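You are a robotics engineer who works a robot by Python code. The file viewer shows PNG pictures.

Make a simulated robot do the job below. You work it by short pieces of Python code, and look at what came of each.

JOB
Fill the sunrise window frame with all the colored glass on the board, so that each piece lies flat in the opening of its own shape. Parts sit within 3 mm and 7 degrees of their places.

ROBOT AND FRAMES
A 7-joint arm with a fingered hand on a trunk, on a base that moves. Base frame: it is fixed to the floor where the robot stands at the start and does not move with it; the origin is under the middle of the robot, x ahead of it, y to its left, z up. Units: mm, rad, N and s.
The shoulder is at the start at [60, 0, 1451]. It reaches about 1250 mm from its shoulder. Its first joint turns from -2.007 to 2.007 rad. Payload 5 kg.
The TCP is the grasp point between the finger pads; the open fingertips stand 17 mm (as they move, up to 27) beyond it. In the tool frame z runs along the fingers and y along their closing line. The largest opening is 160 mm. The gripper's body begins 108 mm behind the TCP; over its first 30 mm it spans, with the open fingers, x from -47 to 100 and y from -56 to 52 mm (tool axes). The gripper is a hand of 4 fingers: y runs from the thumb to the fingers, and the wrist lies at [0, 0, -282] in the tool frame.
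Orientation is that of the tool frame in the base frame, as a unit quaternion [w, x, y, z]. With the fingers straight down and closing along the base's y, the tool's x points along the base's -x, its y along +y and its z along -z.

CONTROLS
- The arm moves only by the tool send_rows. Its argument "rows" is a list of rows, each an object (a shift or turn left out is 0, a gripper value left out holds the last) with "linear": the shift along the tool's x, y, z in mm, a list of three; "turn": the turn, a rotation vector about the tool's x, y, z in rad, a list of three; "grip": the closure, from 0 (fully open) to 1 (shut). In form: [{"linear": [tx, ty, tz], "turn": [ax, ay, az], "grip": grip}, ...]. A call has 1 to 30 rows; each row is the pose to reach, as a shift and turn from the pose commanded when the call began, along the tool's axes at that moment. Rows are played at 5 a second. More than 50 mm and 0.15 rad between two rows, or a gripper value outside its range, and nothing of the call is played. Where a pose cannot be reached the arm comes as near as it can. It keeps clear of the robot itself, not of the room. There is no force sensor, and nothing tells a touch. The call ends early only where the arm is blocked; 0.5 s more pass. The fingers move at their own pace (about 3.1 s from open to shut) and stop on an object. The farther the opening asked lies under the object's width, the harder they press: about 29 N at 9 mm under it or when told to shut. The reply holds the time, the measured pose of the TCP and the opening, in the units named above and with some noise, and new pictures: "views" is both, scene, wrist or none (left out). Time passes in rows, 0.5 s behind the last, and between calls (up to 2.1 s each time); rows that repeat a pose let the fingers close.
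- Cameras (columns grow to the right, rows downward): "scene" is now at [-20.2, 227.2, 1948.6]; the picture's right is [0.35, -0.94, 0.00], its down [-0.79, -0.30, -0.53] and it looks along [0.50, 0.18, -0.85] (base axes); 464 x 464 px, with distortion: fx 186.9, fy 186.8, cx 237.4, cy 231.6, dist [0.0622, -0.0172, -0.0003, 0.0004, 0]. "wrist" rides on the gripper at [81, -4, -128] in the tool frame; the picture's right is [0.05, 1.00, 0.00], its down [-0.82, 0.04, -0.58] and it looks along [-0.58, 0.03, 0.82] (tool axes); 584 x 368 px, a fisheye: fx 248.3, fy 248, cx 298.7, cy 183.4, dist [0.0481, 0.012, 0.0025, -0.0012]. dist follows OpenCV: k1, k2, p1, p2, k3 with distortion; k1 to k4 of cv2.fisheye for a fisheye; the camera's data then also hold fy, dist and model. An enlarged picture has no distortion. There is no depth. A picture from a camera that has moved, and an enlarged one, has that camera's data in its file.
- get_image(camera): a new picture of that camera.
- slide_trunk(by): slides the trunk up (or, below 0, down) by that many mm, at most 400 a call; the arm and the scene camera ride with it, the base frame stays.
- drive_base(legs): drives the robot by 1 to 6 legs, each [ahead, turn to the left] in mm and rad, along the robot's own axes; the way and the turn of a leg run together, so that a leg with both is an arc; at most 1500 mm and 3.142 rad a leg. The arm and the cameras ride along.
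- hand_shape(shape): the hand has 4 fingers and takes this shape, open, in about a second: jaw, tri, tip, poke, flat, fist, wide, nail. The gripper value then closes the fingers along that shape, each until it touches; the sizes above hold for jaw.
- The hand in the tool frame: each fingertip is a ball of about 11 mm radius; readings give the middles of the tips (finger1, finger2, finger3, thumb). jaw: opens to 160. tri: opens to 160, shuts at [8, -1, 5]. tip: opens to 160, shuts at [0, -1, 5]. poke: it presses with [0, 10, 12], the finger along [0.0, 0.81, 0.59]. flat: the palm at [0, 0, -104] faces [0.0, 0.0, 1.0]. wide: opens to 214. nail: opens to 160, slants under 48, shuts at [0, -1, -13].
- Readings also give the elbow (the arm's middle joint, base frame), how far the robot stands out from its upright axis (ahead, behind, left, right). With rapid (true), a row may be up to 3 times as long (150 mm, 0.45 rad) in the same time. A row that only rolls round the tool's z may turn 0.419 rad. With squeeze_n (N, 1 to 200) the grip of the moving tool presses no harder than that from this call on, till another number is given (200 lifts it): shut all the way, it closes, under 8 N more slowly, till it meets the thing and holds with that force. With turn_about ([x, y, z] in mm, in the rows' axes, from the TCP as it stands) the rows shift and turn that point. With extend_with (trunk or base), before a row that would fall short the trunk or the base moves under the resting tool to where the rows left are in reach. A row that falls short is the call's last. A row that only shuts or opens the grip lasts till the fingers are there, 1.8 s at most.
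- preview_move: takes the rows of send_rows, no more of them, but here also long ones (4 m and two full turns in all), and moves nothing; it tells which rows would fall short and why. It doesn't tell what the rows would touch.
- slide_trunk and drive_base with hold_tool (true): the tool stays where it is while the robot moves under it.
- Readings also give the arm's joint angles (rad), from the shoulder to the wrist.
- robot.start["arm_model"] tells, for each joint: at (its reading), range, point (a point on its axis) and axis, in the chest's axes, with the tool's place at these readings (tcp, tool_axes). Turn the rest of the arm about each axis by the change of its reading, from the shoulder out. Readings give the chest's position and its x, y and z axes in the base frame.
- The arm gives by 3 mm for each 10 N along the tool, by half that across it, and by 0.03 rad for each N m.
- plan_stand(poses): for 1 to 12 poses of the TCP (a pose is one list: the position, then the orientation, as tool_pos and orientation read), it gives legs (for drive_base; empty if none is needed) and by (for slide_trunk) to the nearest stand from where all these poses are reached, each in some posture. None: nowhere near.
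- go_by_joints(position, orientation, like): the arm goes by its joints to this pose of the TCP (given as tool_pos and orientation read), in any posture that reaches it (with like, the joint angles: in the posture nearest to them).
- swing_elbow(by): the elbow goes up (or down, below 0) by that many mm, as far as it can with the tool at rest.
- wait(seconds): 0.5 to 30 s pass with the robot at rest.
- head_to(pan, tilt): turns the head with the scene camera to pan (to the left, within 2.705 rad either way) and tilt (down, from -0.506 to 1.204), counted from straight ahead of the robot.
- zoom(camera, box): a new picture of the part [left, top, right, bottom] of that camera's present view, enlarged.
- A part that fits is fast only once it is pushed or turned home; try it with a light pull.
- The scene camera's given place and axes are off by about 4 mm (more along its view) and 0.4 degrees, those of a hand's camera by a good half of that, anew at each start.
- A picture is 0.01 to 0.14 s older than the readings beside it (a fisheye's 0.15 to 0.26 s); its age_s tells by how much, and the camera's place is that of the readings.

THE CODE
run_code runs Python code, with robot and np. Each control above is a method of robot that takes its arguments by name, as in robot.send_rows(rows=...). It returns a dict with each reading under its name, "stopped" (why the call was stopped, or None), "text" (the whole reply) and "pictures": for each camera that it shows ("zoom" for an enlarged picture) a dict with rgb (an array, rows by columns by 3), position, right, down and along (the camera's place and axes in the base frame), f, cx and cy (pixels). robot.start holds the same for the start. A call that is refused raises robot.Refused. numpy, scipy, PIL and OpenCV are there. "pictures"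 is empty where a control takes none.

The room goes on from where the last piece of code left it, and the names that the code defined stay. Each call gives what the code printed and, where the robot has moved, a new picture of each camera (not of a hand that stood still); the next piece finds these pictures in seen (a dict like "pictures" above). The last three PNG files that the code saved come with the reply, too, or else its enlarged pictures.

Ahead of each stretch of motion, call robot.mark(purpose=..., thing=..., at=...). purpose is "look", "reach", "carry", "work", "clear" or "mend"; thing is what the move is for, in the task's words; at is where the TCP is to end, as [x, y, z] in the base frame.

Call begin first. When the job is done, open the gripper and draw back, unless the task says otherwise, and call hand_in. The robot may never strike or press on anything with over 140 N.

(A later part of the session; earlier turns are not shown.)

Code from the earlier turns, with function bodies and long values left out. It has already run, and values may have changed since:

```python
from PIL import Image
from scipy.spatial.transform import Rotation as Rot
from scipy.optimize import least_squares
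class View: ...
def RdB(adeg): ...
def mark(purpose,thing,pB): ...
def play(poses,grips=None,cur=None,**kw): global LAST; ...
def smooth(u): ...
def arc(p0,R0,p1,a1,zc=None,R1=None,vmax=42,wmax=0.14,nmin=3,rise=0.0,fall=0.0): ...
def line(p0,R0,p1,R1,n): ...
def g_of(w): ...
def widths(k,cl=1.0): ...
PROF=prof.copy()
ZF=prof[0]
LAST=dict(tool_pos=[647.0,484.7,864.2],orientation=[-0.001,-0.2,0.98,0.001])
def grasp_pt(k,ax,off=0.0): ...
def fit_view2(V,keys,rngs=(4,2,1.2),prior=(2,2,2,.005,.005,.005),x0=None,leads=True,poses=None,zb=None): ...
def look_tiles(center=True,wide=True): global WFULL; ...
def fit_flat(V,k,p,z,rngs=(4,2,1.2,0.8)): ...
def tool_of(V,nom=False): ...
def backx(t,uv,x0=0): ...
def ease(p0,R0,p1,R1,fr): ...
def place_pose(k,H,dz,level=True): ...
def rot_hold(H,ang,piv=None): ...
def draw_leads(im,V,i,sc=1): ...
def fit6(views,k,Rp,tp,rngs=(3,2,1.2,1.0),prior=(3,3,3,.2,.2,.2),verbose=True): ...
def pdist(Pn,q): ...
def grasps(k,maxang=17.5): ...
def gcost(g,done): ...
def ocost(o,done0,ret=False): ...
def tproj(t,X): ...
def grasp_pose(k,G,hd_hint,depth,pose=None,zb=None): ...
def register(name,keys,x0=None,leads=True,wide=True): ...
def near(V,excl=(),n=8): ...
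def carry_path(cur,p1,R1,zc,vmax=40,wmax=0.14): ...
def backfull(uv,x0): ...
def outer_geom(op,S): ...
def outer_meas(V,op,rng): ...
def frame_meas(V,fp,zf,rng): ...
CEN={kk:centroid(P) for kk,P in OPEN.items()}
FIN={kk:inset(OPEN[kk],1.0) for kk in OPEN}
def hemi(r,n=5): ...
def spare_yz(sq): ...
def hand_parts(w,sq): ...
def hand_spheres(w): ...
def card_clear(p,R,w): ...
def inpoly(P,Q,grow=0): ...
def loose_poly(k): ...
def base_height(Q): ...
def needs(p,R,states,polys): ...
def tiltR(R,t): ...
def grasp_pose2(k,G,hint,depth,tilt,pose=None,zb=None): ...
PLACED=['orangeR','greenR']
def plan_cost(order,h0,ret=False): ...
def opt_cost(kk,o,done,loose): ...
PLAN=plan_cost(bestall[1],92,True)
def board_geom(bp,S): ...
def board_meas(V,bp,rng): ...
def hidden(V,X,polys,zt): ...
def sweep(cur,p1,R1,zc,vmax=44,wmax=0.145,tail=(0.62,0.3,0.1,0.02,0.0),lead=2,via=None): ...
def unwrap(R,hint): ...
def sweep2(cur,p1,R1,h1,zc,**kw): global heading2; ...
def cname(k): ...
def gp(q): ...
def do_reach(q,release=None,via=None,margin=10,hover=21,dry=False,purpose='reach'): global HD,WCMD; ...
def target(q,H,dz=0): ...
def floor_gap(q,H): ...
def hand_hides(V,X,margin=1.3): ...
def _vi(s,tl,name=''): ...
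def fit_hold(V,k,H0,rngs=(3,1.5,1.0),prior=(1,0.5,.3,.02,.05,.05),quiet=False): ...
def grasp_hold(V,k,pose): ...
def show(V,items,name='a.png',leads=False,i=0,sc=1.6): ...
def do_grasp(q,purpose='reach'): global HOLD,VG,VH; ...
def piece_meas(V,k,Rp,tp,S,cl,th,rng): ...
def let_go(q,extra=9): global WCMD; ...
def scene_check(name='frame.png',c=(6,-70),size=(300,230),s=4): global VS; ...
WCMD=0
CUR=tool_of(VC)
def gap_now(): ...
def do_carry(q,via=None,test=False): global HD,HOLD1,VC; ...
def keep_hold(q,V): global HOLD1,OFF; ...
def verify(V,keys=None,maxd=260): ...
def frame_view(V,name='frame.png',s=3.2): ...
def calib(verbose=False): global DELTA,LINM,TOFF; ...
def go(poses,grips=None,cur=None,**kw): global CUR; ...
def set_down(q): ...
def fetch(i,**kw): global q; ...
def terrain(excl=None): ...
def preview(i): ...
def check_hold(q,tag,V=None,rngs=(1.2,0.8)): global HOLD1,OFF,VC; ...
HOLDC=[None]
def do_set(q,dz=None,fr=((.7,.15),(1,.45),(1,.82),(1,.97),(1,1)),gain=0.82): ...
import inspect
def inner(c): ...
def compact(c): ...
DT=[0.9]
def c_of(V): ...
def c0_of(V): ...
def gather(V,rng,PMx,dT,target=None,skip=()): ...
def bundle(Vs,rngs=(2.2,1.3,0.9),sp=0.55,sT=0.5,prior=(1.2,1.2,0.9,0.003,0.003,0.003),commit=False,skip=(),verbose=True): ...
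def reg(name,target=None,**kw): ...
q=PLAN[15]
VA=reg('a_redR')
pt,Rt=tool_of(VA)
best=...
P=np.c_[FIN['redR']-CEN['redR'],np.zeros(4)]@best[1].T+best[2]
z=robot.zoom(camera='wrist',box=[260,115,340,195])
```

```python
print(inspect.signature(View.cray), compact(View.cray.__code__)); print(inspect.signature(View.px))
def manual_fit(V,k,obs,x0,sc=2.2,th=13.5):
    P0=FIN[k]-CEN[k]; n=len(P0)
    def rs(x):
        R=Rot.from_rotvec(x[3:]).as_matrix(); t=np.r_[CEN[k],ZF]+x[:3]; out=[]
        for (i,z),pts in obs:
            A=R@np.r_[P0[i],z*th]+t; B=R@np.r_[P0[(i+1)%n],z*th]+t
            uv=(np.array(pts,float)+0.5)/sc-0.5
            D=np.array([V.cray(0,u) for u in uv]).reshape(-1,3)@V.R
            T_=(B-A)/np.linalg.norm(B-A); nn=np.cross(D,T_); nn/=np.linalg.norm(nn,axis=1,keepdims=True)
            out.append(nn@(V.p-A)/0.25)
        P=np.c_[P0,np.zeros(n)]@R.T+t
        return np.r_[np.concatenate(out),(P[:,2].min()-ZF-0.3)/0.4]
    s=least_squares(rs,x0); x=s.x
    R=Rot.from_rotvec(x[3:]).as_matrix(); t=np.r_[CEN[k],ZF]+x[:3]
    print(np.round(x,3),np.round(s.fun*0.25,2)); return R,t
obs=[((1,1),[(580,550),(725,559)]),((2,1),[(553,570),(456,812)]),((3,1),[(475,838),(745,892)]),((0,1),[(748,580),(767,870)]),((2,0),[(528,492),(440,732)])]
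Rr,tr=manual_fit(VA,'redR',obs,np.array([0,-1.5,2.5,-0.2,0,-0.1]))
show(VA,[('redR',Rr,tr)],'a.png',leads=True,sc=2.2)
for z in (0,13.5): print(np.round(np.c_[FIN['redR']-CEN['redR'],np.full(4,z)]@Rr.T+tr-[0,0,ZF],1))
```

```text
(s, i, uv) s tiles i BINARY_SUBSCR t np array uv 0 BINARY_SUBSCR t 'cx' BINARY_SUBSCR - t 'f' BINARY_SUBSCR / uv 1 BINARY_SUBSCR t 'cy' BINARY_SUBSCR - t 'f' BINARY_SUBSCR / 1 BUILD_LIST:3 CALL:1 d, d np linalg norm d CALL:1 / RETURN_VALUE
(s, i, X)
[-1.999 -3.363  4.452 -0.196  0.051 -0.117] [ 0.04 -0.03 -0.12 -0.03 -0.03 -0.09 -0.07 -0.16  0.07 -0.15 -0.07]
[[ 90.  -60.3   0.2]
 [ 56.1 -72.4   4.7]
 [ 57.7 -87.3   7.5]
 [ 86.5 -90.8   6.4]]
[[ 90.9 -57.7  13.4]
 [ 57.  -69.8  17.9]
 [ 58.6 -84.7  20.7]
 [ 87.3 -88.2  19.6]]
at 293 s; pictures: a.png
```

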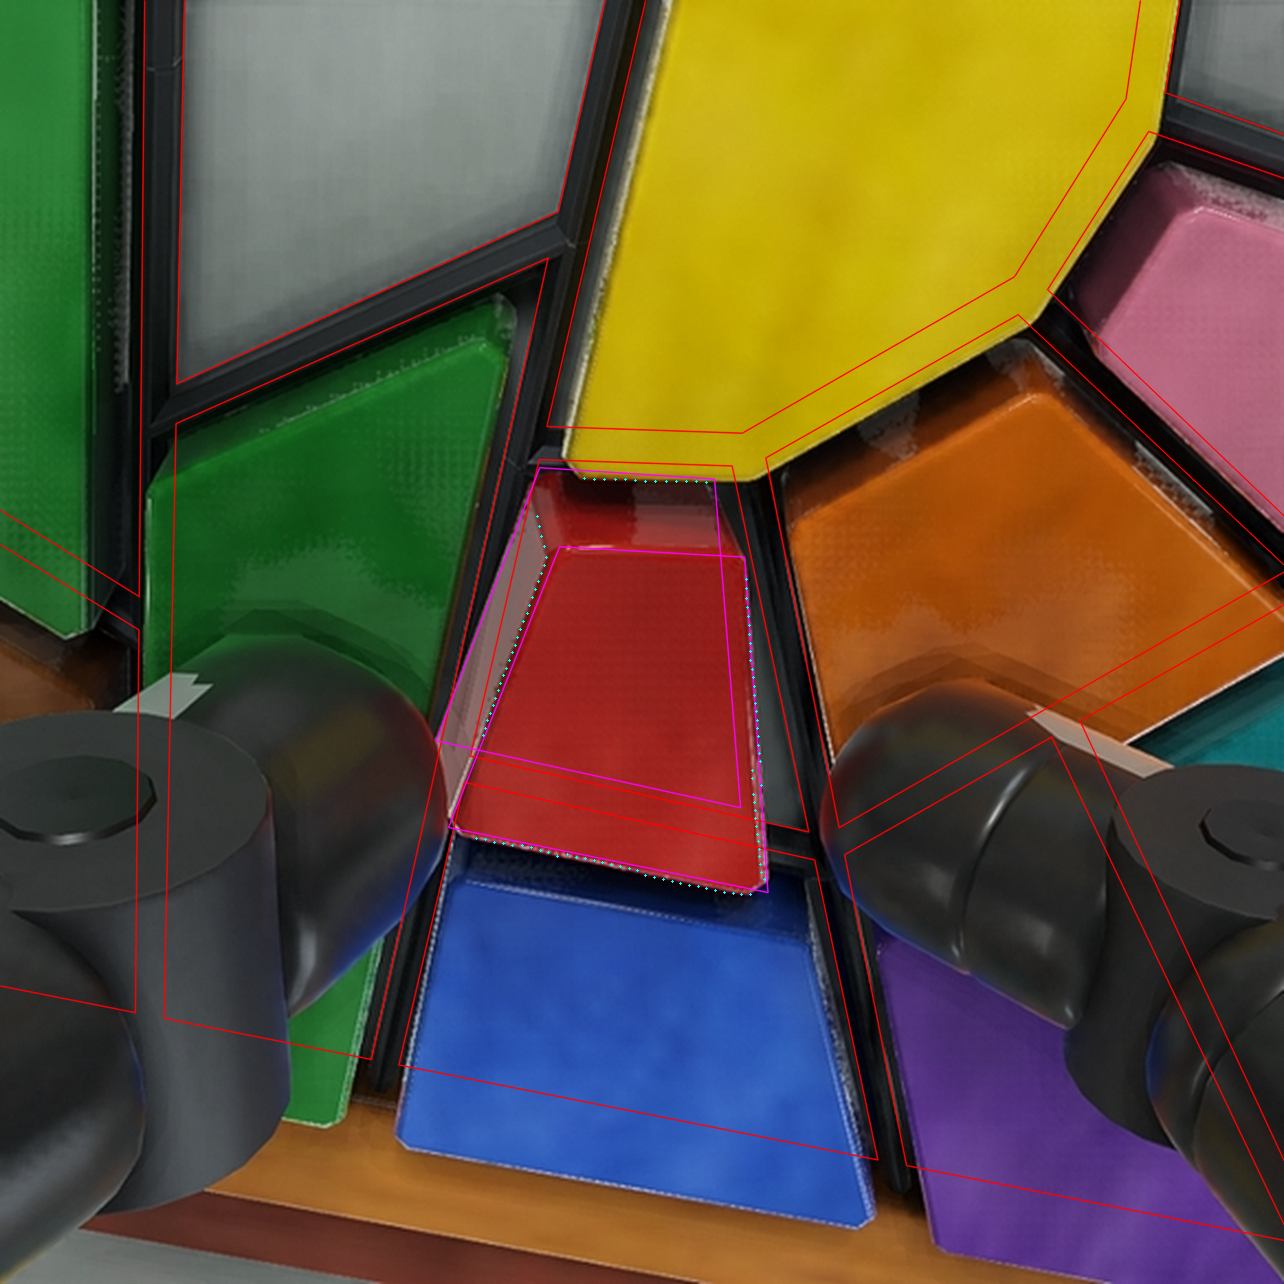

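```python
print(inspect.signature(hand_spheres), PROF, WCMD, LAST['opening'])
S_=hand_spheres(28.8); 
print(type(S_), np.shape(S_))
S_=np.array(S_)
W=pt+S_[:,:3]@Rt.T-[0,0,ZF]
for s,w in zip(S_,W):
    if w[2]-s[3]<25: print(np.round(s,1),np.round(w,1))
print(pt-CUR[0])
# thumb outline in the picture
show(VA,[('redR',Rr,tr)],'a.png',leads=False,sc=1.0)
print(compact(hand_spheres.__code__))
```

```text
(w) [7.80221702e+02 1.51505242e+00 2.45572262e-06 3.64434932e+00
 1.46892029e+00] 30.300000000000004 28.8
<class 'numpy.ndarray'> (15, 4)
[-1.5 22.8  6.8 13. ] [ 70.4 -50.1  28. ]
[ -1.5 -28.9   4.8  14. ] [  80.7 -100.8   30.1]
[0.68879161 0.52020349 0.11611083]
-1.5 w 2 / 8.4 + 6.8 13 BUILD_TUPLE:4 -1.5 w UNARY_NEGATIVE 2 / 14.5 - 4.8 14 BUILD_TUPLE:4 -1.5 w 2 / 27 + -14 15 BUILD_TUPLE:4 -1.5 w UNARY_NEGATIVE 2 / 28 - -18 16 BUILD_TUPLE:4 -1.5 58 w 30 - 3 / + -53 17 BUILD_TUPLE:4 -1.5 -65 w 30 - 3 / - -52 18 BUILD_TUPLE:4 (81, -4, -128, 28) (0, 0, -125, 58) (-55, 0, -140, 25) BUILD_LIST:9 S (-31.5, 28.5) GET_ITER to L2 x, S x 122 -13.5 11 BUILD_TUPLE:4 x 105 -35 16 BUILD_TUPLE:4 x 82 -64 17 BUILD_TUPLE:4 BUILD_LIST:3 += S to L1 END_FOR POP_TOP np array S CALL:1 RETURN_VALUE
at 293 s; pictures: a.png
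```

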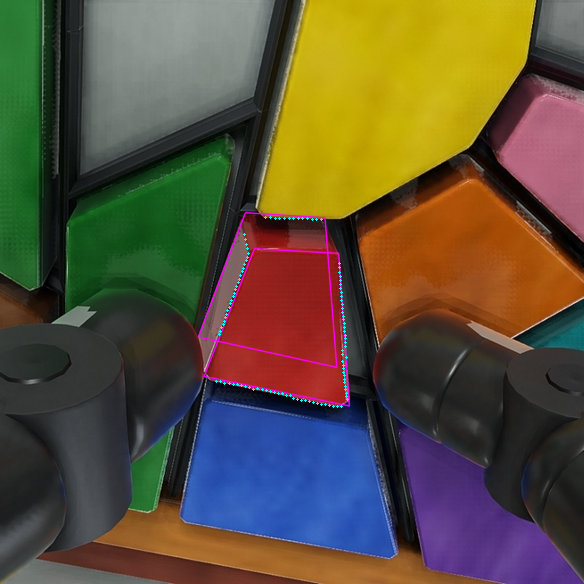

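```python
p0_,R0_=CUR[0].copy(),CUR[1].copy()
steps=[(-2.5,0.4,0.2),(-2.6,2.0,0.2),(-1.0,3.8,0.1),(0.6,5.5,0),(1.3,6.4,0),(1.3,6.4,0)]
mark('mend','red glass piece',p0_+np.array(steps[-1]))
go([(p0_+np.array(s),R0_) for s in steps],cur=CUR)
VA=reg('a_redR')
show(VA,[('redR',np.eye(3),np.r_[CEN['redR'],ZF+DT[0]])],'a.png',leads=False,sc=2.2)
```

```text
t 294.7 rows 6 open 29.0 spare [123.5, -15.7] j [0.12, 0.97, 0.0, 2.08, 0.14, 0.1, -0.47] 
a_redR dc [-0.7  0.7  0.3] [ 0.    -0.002  0.001] greenL:156/0.09 leads:77/0.03 frame:109/0.05
a_redR dc [-0.8  0.6  0.3] [ 0.001 -0.002  0.002] sd [0.29 0.23 0.14] leads:77/0.04 frame:109/0.04 orangeR:62/0.02 greenR:14/0.09 pinkT:61/0.09 pinkL:40/0.03 greenB:77/0.06 orangeL:82/0.06 blueT:86/0.02 purpleR:52/0.03 sun:57/0.05 tealL:40/0.02 blueR:45/0.02 purpleT:58/0.06 redR:44/0.19
dT 1.25 blueR(-0.5,-0.5,0.8) blueT(0.1,-1.0,-0.4) greenB(0.3,0.3,-0.3) greenR(-0.3,-0.6,-0.3) orangeL(0.3,0.5,-0.2) orangeR(-0.3,0.0,0.4) pinkL(0.2,0.1,0.1) pinkT(0.9,0.2,-0.1) purpleR(0.0,0.6,0.2) purpleT(0.3,-1.0,0.0) redR(0.6,-0.1,-0.1) sun(-0.4,0.6,-0.2) tealL(0.3,0.3,0.3)
at 295 s; pictures: scene, wrist, a.png
```

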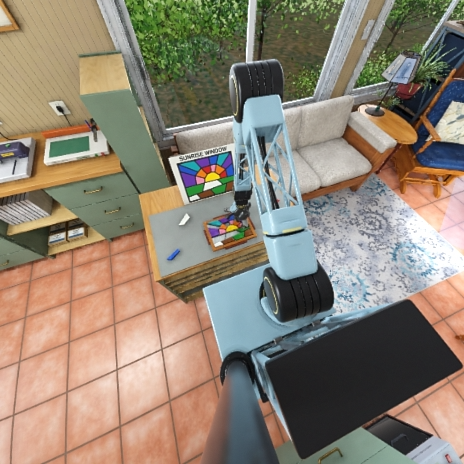

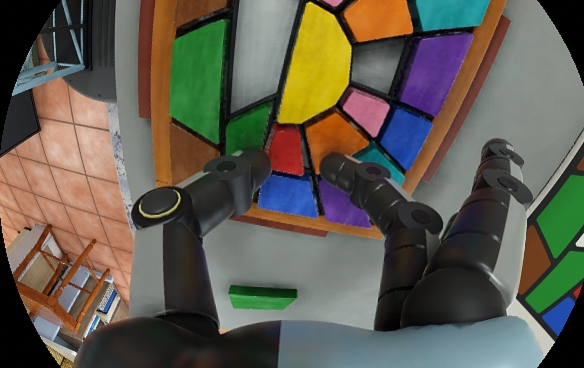

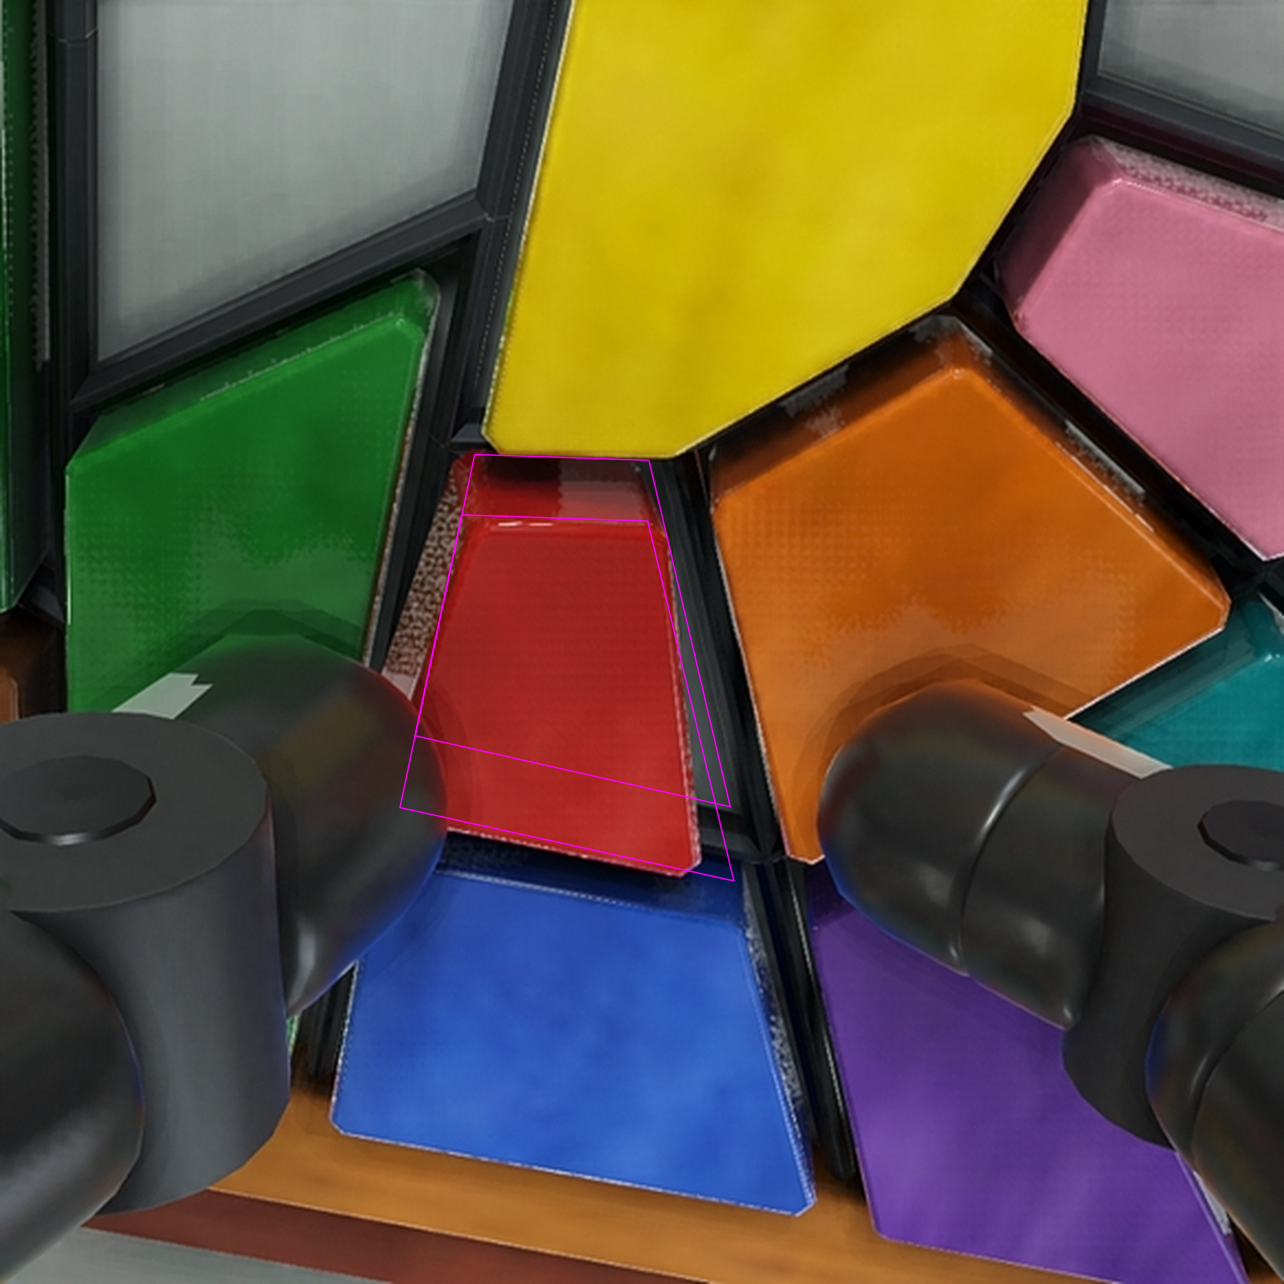

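```python
obs=[((1,1),[(495,524),(645,527)]),((2,1),[(468,540),(418,680)]),((3,1),[(455,832),(675,873)]),((0,1),[(669,550),(699,850)]),((2,0),[(452,475),(388,665)])]
Rr2,tr2=manual_fit(VA,'redR',obs,np.array([-1,-2.5,3.5,-0.2,0,-0.1]))
show(VA,[('redR',Rr2,tr2)],'a.png',leads=True,sc=2.2)
for z in (0,13.5): print(np.round(np.c_[FIN['redR']-CEN['redR'],np.full(4,z)]@Rr2.T+tr2-[0,0,ZF],1))
pt2,Rt2=tool_of(VA); print(pt2-pt, pt2+Rt2@np.array([-1,-26.5,9.1])-[0,0,ZF], pt2-CUR[0], LAST['fingertips'])
z=robot.zoom(camera='wrist',box=[245,112,325,192])
Image.fromarray(z['pictures']['zoom']['rgb']).resize((900,900)).save('z.png')
```

```text
[-1.523 -3.184  3.884 -0.183  0.023 -0.108] [-0.19  0.23  0.03  0.14  0.19 -0.21  0.09 -0.21 -0.17 -0.12 -0.03]
[[ 90.4 -59.9   0.2]
 [ 56.5 -72.4   3.7]
 [ 58.3 -87.3   6.3]
 [ 87.  -90.5   6. ]]
[[ 90.9 -57.5  13.5]
 [ 57.  -70.   16.9]
 [ 58.7 -84.9  19.6]
 [ 87.5 -88.1  19.2]]
[ 0.36981236  6.67052795 -0.03332516] [ 80.11140917 -91.85918375  25.80727419] [-0.24139603  0.79073143  0.08278567] [[30.4, 123.5, -15.7], [-0.7, 24.7, 6.2], [-30.7, 125.1, -14.6], [-0.1, -27.0, 4.0]]
at 295 s; pictures: a.png, z.png
```

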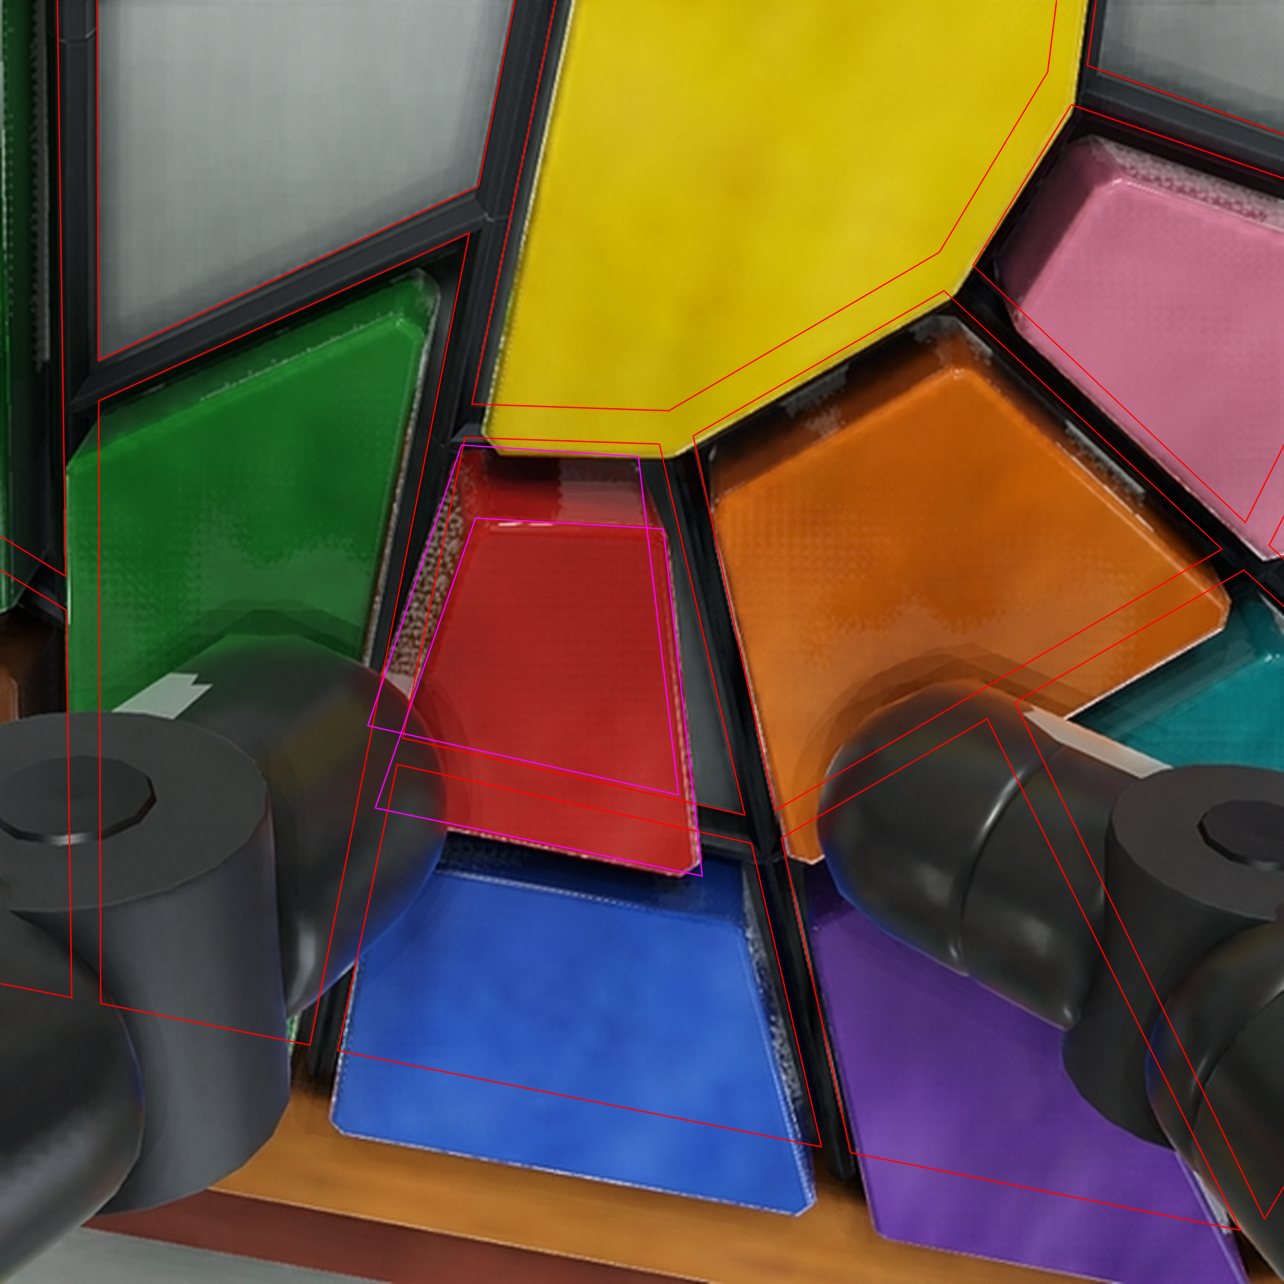

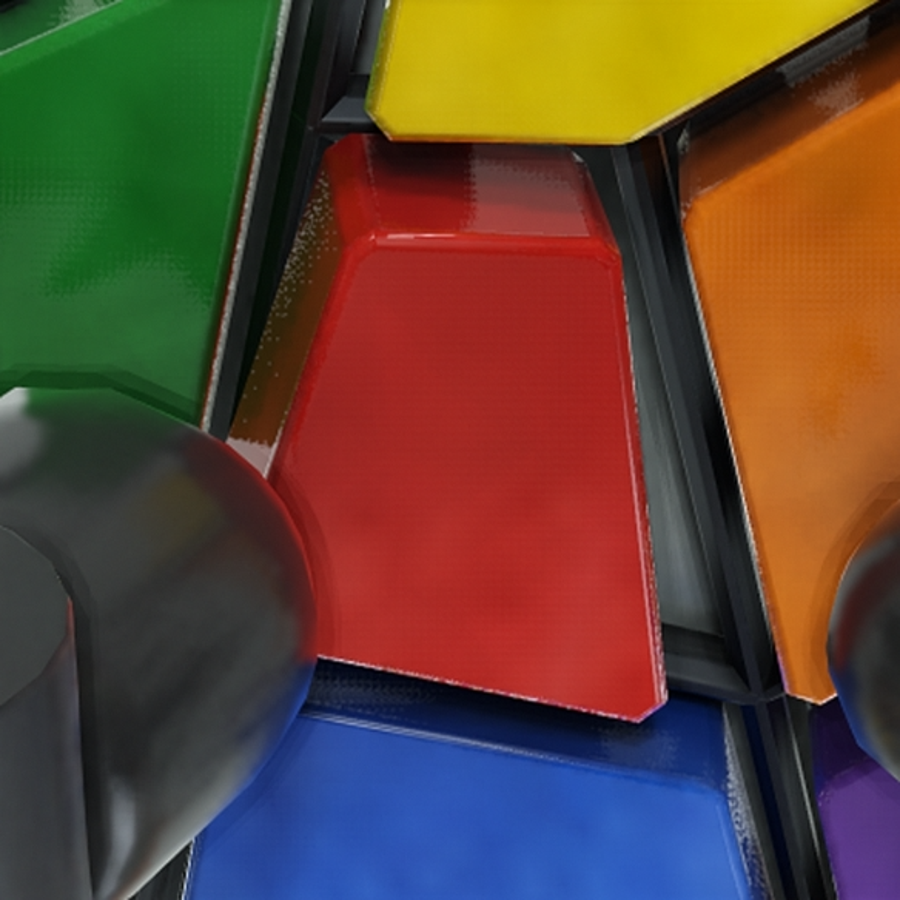

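```python
p0_,R0_=CUR[0].copy(),CUR[1].copy()
steps=[(-3.5,0.6,0.8),(-7.0,2.4,0.8),(-7.8,4.6,0.6),(-6.8,6.6,0.5),(-5.4,8.6,0.5),(-4.4,10.2,0.5),(-4.4,10.2,0.5)]
mark('mend','red glass piece',p0_+np.array(steps[-1]))
go([(p0_+np.array(s),R0_) for s in steps],cur=CUR)
VA=reg('a_redR')
show(VA,[('redR',np.eye(3),np.r_[CEN['redR'],ZF+DT[0]])],'a.png',leads=False,sc=2.2)
pt2,Rt2=tool_of(VA); print(pt2+Rt2@np.array([-0.5,-28.8,20.3])-[0,0,ZF], pt2-CUR[0], LAST['fingertips'])
```

```text
t 296.2 rows 7 open 29.0 spare [123.5, -15.7] j [0.1, 0.97, -0.0, 2.06, 0.14, 0.12, -0.47] 
a_redR dc [ 0.7 -1.4  0.4] [ 0.    -0.002  0.001] greenL:156/0.10 leads:82/0.03 frame:110/0.06
a_redR dc [ 0.5 -1.4  0.4] [ 0.    -0.002  0.002] sd [0.27 0.23 0.13] leads:80/0.02 frame:110/0.04 orangeR:66/0.05 greenR:14/0.07 pinkT:61/0.08 pinkL:39/0.03 greenB:77/0.05 orangeL:82/0.05 blueT:86/0.03 purpleR:52/0.03 sun:107/0.14 tealL:41/0.03 blueR:32/0.02 purpleT:58/0.06 tealR:21/0.06 redR:29/0.04
dT 1.26 blueR(-0.4,-0.5,0.8) blueT(-0.0,-1.0,-0.3) greenB(0.4,0.3,-0.4) greenR(-0.3,-0.4,-0.3) orangeL(0.3,0.5,-0.2) orangeR(-0.1,-0.1,0.3) pinkL(0.3,0.1,0.1) pinkT(0.9,0.2,-0.1) purpleR(0.0,0.7,0.2) purpleT(0.3,-0.9,0.1) redR(-0.3,0.5,-0.1) sun(-0.4,0.4,0.0) tealL(0.3,0.3,0.3) tealR(-0.4,-0.4,-0.9)
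[ 75.71227358 -85.52790502  14.80562831] [-0.25788826 -0.69042358 -0.22354781] [[30.4, 123.5, -15.7], [-0.7, 24.7, 6.2], [-30.7, 125.1, -14.6], [-0.1, -27.0, 4.0]]
at 296 s; pictures: scene, wrist, a.png
```

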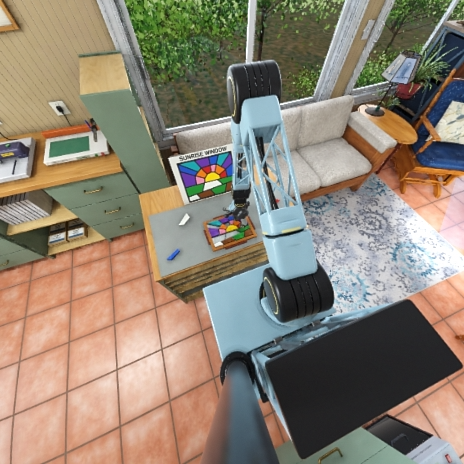

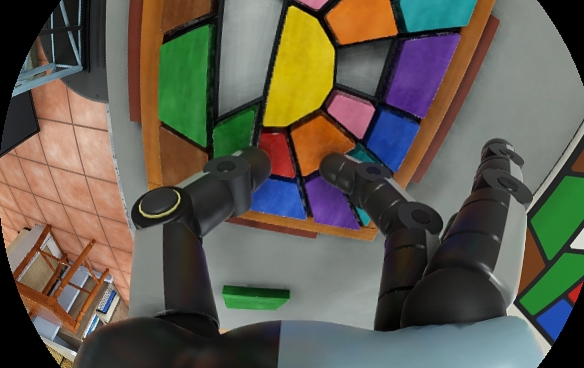

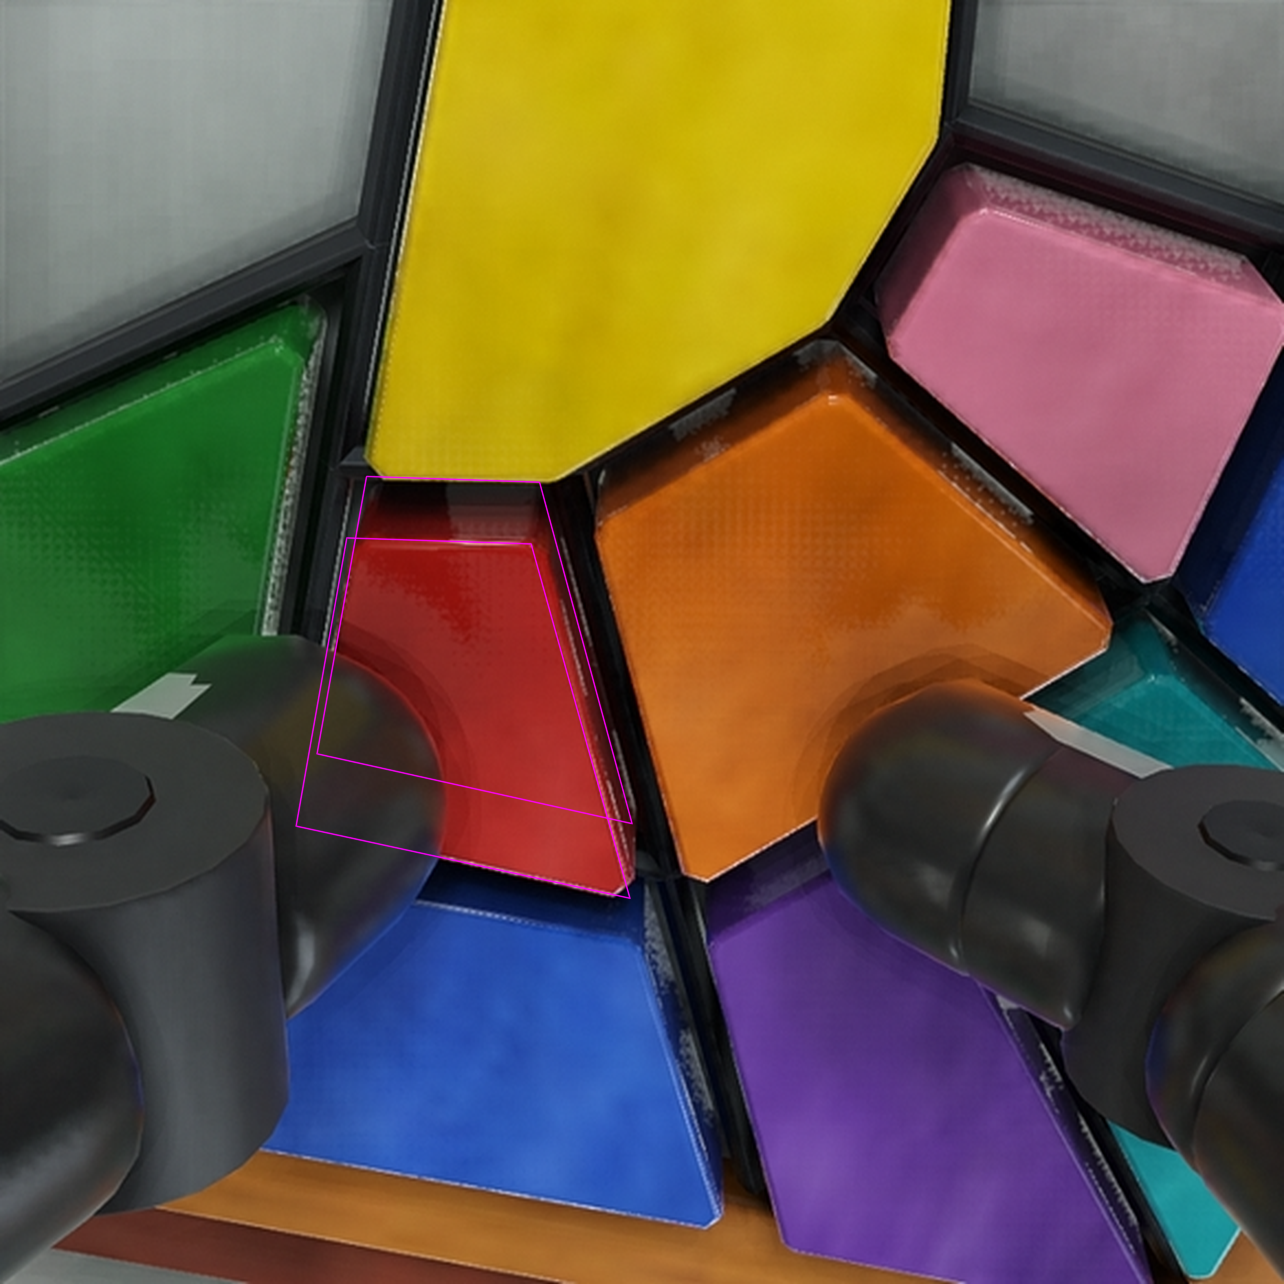

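```python
bundle([VA],commit=True,verbose=False)
q=PLAN[16]; q['depth']=9.2
do_reach(q); do_grasp(q); do_carry(q); frame_view(VC); print(floor_gap(q,HOLD1))
```

```text
reach blueL rows 17 hd 122 w 30.3 card 149.8 {'base': 0.1}
t 299.7 rows 17 open 29.0 spare [123.5, -15.7] j [-0.72, 0.98, -0.06, 1.92, 0.3, 0.23, -0.18] 
h_blueL dc [ 2.5  0.6 -0.3] [-0.     0.001  0.001] frame:7/0.14 board:65/0.02
piece moved [ 1.4 -0. ] 0.1 seen 1.0 res 0.1
hover err [1.1 3.4 0.2]
t 302.3 rows 6 open 14.3 spare [111.7, -3.7] j [-0.71, 1.02, -0.05, 1.91, 0.3, 0.19, -0.18] 
g_blueL dc [ 1.1  0.8 -0.2] [ 0.  0. -0.] board:56/0.02
hold: d [0.26 0.06 0.  ] [-0.     0.002  0.001] bias 0.04 [14, 31, 8, 46] res 0.029
grasp err [-0.5 -0.2 -0.9] depth 10.1 gap 16.4 of 19.5 piece moved [-0.3 -0.1] -0.0 seen 0.8 res 0.03
carry blueL rows 17 card 117.0 {'base': 0.6, 'tealL': 13.8, 'purpleL': 14.4}
t 306.0 rows 17 open 14.3 spare [99.3, 2.2] j [-0.3, 0.99, -0.15, 1.96, 0.65, 0.24, 0.11] 
c_blueL dc [-0.8 -0.2  0.2] [-0.001  0.001 -0.003] leads:84/0.03 frame:90/0.04 board:10/0.99
c_blueL dc [-0.5 -0.2  0.2] [-0.001  0.001 -0.004] sd [0.33 0.28 0.33] leads:84/0.02 frame:91/0.05 orangeR:87/0.12 pinkT:45/0.04 pinkL:50/0.06 brownL:18/0.32 greenB:56/0.03 orangeL:95/0.11 blueT:48/0.09 sun:71/0.07 tealL:16/0.09 purpleL:11/0.17 purpleT:39/0.03 tealR:19/0.04 redR:65/0.04
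dT 1.01 blueT(0.1,-0.7,-0.1) brownL(-0.3,-0.2,-0.3) greenB(0.6,0.5,-0.5) orangeL(0.2,0.4,-0.5) orangeR(-0.4,0.2,0.4) pinkL(0.6,-0.4,-0.0) pinkT(0.6,-0.4,-0.1) purpleL(-0.5,0.7,0.2) purpleT(0.2,-0.6,0.0) redR(-0.1,0.7,-0.3) sun(-0.4,0.6,-0.2) tealL(-0.1,0.6,0.3) tealR(-0.2,-0.6,-0.8)
hold: d [ 0.04  0.08 -0.02] [-0.002  0.004 -0.003] bias 0.08 [14, 32, 8, 48] res 0.039
tool err [-1.2  2.2  0. ] | piece off [-1.34  2.41 18.42] rot [-0.002  0.015  0.005] overlap 0.49 low 17.8 seen 0.83
(14.397792953373369, {'base': 0.6189761640057441, 'tealL': 13.797792953373346, 'purpleL': 14.397792953373369})
at 306 s; pictures: scene, wrist, grasp.png, c_.png, frame.png
```

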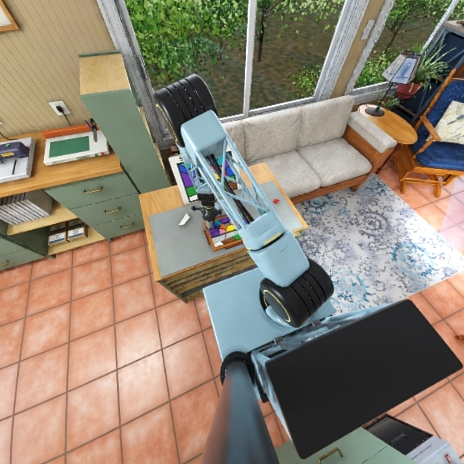

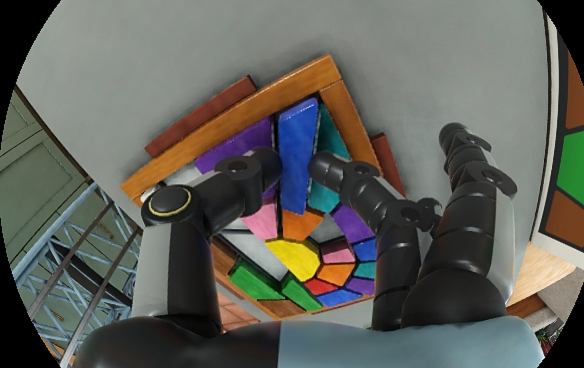

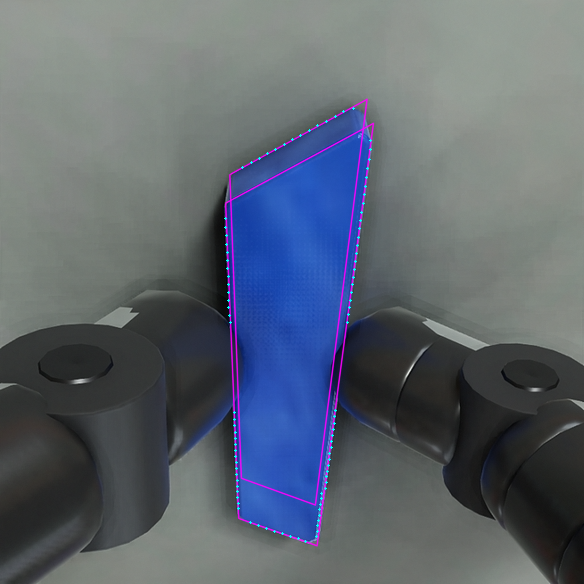

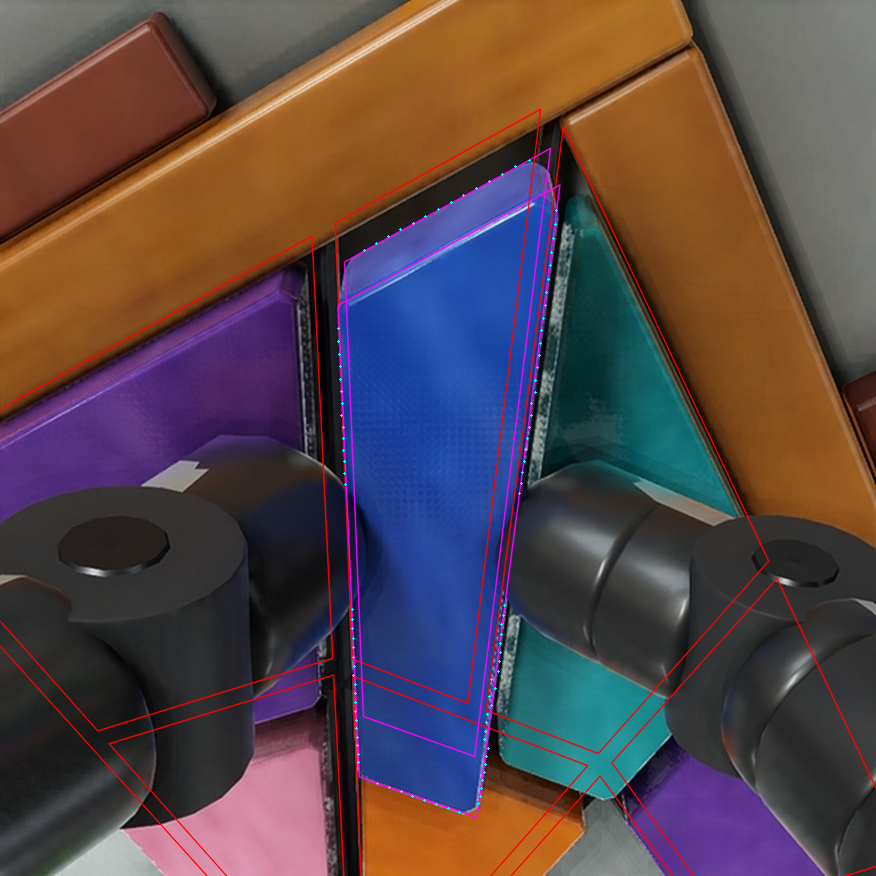

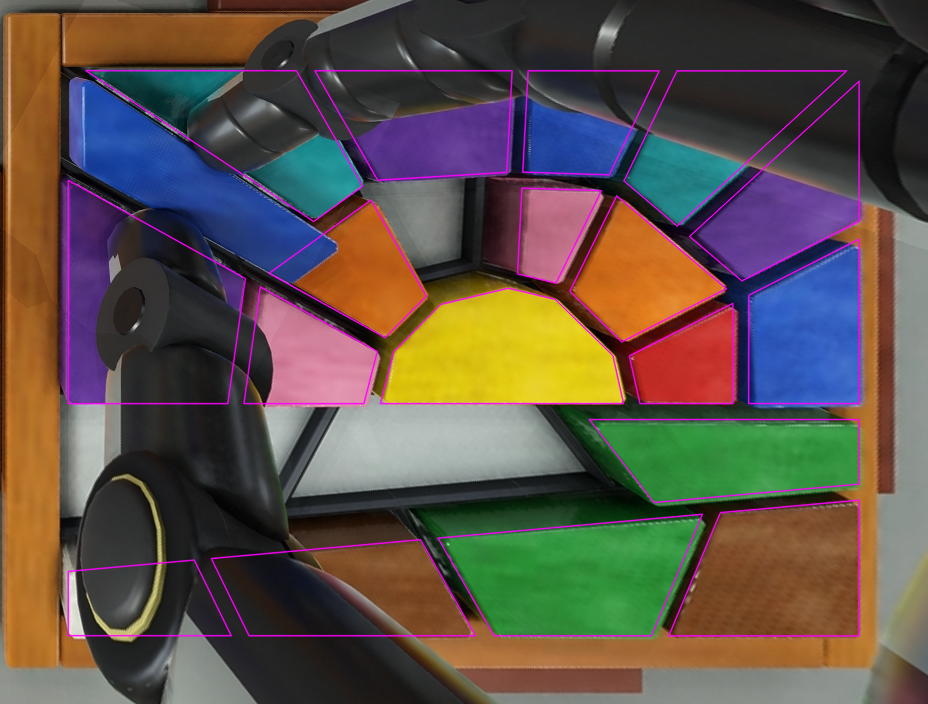

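```python
HOLD=HOLD1; HOLDC[0]=HOLD
do_set(q,dz=15.0,fr=((0.7,0.3),(1,0.7),(1,0.95),(1,1),(1,1)),gain=0.85)
```

```text
set blueL dz 15.0
t 307.1 rows 5 open 14.3 spare [99.3, 2.2] j [-0.31, 1.0, -0.16, 1.95, 0.65, 0.25, 0.12] 
s_blueL dc [ 0.3  0.6 -0. ] [-0.001  0.001 -0.002] leads:83/0.03 frame:84/0.05 board:8/1.03
s_blueL dc [ 0.6  0.6 -0. ] [-0.     0.001 -0.002] sd [0.34 0.28 0.33] leads:85/0.02 frame:83/0.05 orangeR:92/0.11 pinkT:34/0.05 pinkL:52/0.08 brownL:14/0.30 greenB:56/0.03 orangeL:92/0.09 blueT:45/0.09 sun:71/0.07 tealL:15/0.11 purpleL:12/0.18 purpleT:38/0.04 tealR:17/0.03 redR:65/0.04
dT 1.02 blueT(0.1,-0.7,-0.0) brownL(-0.3,-0.1,-0.2) greenB(0.6,0.5,-0.5) orangeL(0.0,0.4,-0.5) orangeR(-0.3,0.2,0.5) pinkL(0.5,-0.4,-0.0) pinkT(0.8,-0.4,-0.1) purpleL(-0.5,0.7,0.3) purpleT(0.2,-0.6,0.1) redR(-0.0,0.7,-0.2) sun(-0.3,0.5,-0.3) tealL(-0.1,0.6,0.3) tealR(-0.2,-0.6,-0.8)
hold: d [0.01 0.02 0.  ] [-0.  0.  0.] bias 0.11 [14, 31, 8, 48] res 0.045
tool err [-0.6 -0.4 -0.5] | piece off [-0.75 -0.17 14.56] rot [-0.013  0.009  0.005] overlap -0.08 low 14.4 seen 0.82
at 307 s; pictures: scene, wrist, s_.png
```

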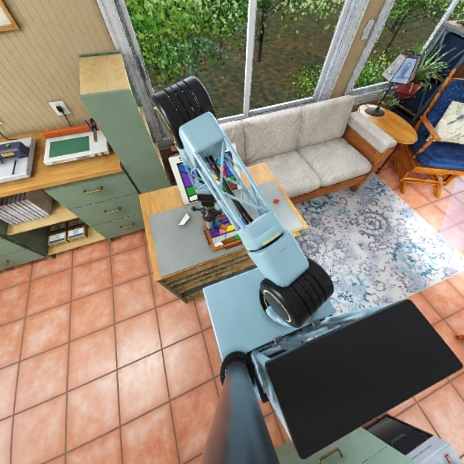

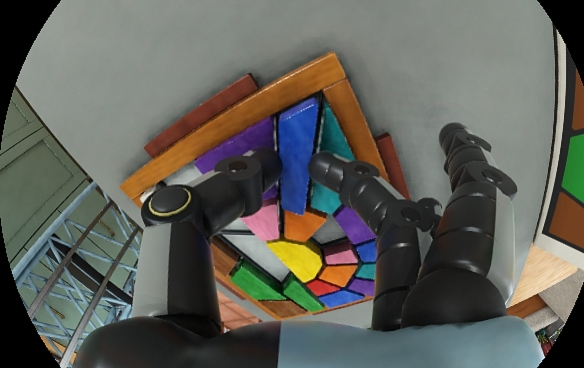

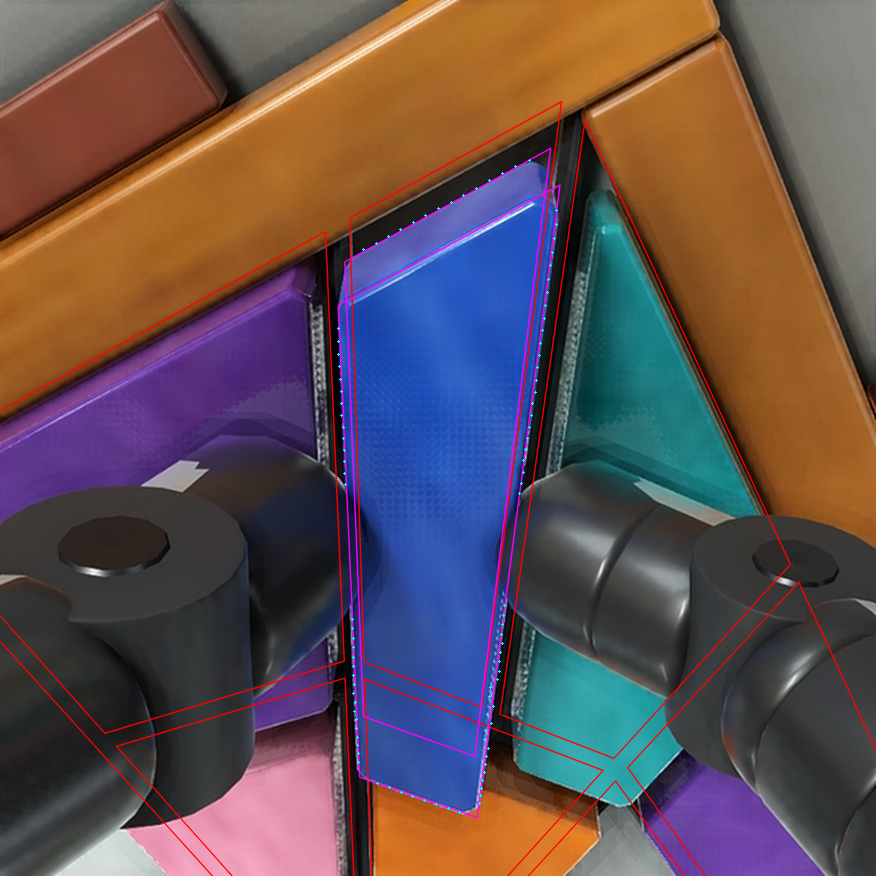

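```python
p1=CUR[0]+np.array([0.95,0.2,0.2])
go([(p1,CUR[1])]*2,cur=CUR)
check_hold(q,'s_')
assert np.abs(OFF[0][:2]).max()<1.0
let_go(q)
VA=reg('a_blueL')
show(VA,[('blueL',np.eye(3),np.r_[CEN['blueL'],ZF+DT[0]])],'a.png',leads=False,sc=1.8)
preview(17); do_reach(PLAN[17],dry=True)
```

```text
t 307.6 rows 2 open 14.3 spare [99.3, 2.2] j [-0.31, 1.0, -0.16, 1.95, 0.65, 0.26, 0.12] 
s_blueL dc [ 0.1 -0.9  0. ] [-0.001 -0.    -0.   ] leads:85/0.03 frame:87/0.04 board:9/1.02
s_blueL dc [ 0.5 -0.8 -0. ] [-0.001  0.    -0.001] sd [0.34 0.28 0.33] leads:85/0.02 frame:88/0.06 orangeR:92/0.12 pinkT:32/0.08 pinkL:51/0.08 brownL:19/0.34 greenB:56/0.03 orangeL:89/0.09 blueT:45/0.10 sun:71/0.06 tealL:15/0.11 purpleL:11/0.16 purpleT:38/0.06 tealR:17/0.04 redR:65/0.04
dT 1.03 blueT(0.1,-0.7,-0.0) brownL(-0.4,-0.2,-0.3) greenB(0.6,0.5,-0.5) orangeL(0.1,0.4,-0.5) orangeR(-0.4,0.2,0.5) pinkL(0.5,-0.3,-0.0) pinkT(0.8,-0.4,-0.2) purpleL(-0.5,0.7,0.2) purpleT(0.2,-0.5,0.1) redR(-0.1,0.7,-0.2) sun(-0.4,0.6,-0.3) tealL(-0.1,0.6,0.3) tealR(-0.2,-0.6,-0.8)
hold: d [-0.    0.01 -0.  ] [-0.     0.001  0.001] bias 0.09 [14, 31, 8, 48] res 0.059
tool err [-0.5 -0.5 -0.5] | piece off [ 0.24 -0.02 14.68] rot [-0.013  0.009  0.005] overlap -0.66 low 14.5 seen 0.82
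t 309.3 rows 1 open 24.1 spare [119.1, -10.1] j [-0.31, 1.0, -0.16, 1.95, 0.65, 0.25, 0.12] 
a_blueL dc [ 0.5 -0.6  0.1] [-0.001  0.    -0.   ] leads:82/0.02 frame:100/0.04 board:10/1.03
a_blueL dc [ 0.8 -0.6 -0. ] [-0.001  0.    -0.001] sd [0.31 0.27 0.32] leads:82/0.02 frame:99/0.06 orangeR:92/0.11 pinkT:31/0.07 pinkL:55/0.06 brownL:19/0.44 greenB:56/0.03 orangeL:101/0.06 blueT:52/0.10 sun:71/0.05 tealL:20/0.07 purpleL:14/0.12 purpleT:41/0.05 tealR:21/0.04 redR:65/0.03 blueL:109/0.17
dT 1.02 blueL(-0.1,0.4,-1.1) blueT(0.1,-0.7,0.0) brownL(-0.3,-0.1,-0.2) greenB(0.6,0.5,-0.5) orangeL(0.1,0.5,-0.4) orangeR(-0.3,0.2,0.5) pinkL(0.6,-0.4,-0.0) pinkT(0.8,-0.3,-0.2) purpleL(-0.6,0.6,0.2) purpleT(0.2,-0.6,0.1) redR(-0.1,0.7,-0.3) sun(-0.4,0.6,-0.2) tealL(-0.1,0.5,0.3) tealR(-0.2,-0.6,-0.9)
greenL pick open {'base': 0.4} squeezed {'base': 0.3} card 230
reach greenL rows 17 hd 14 w 48.9 card 116.3 {'base': 0.4}
at 309 s; pictures: scene, wrist, s_.png, a.png
```

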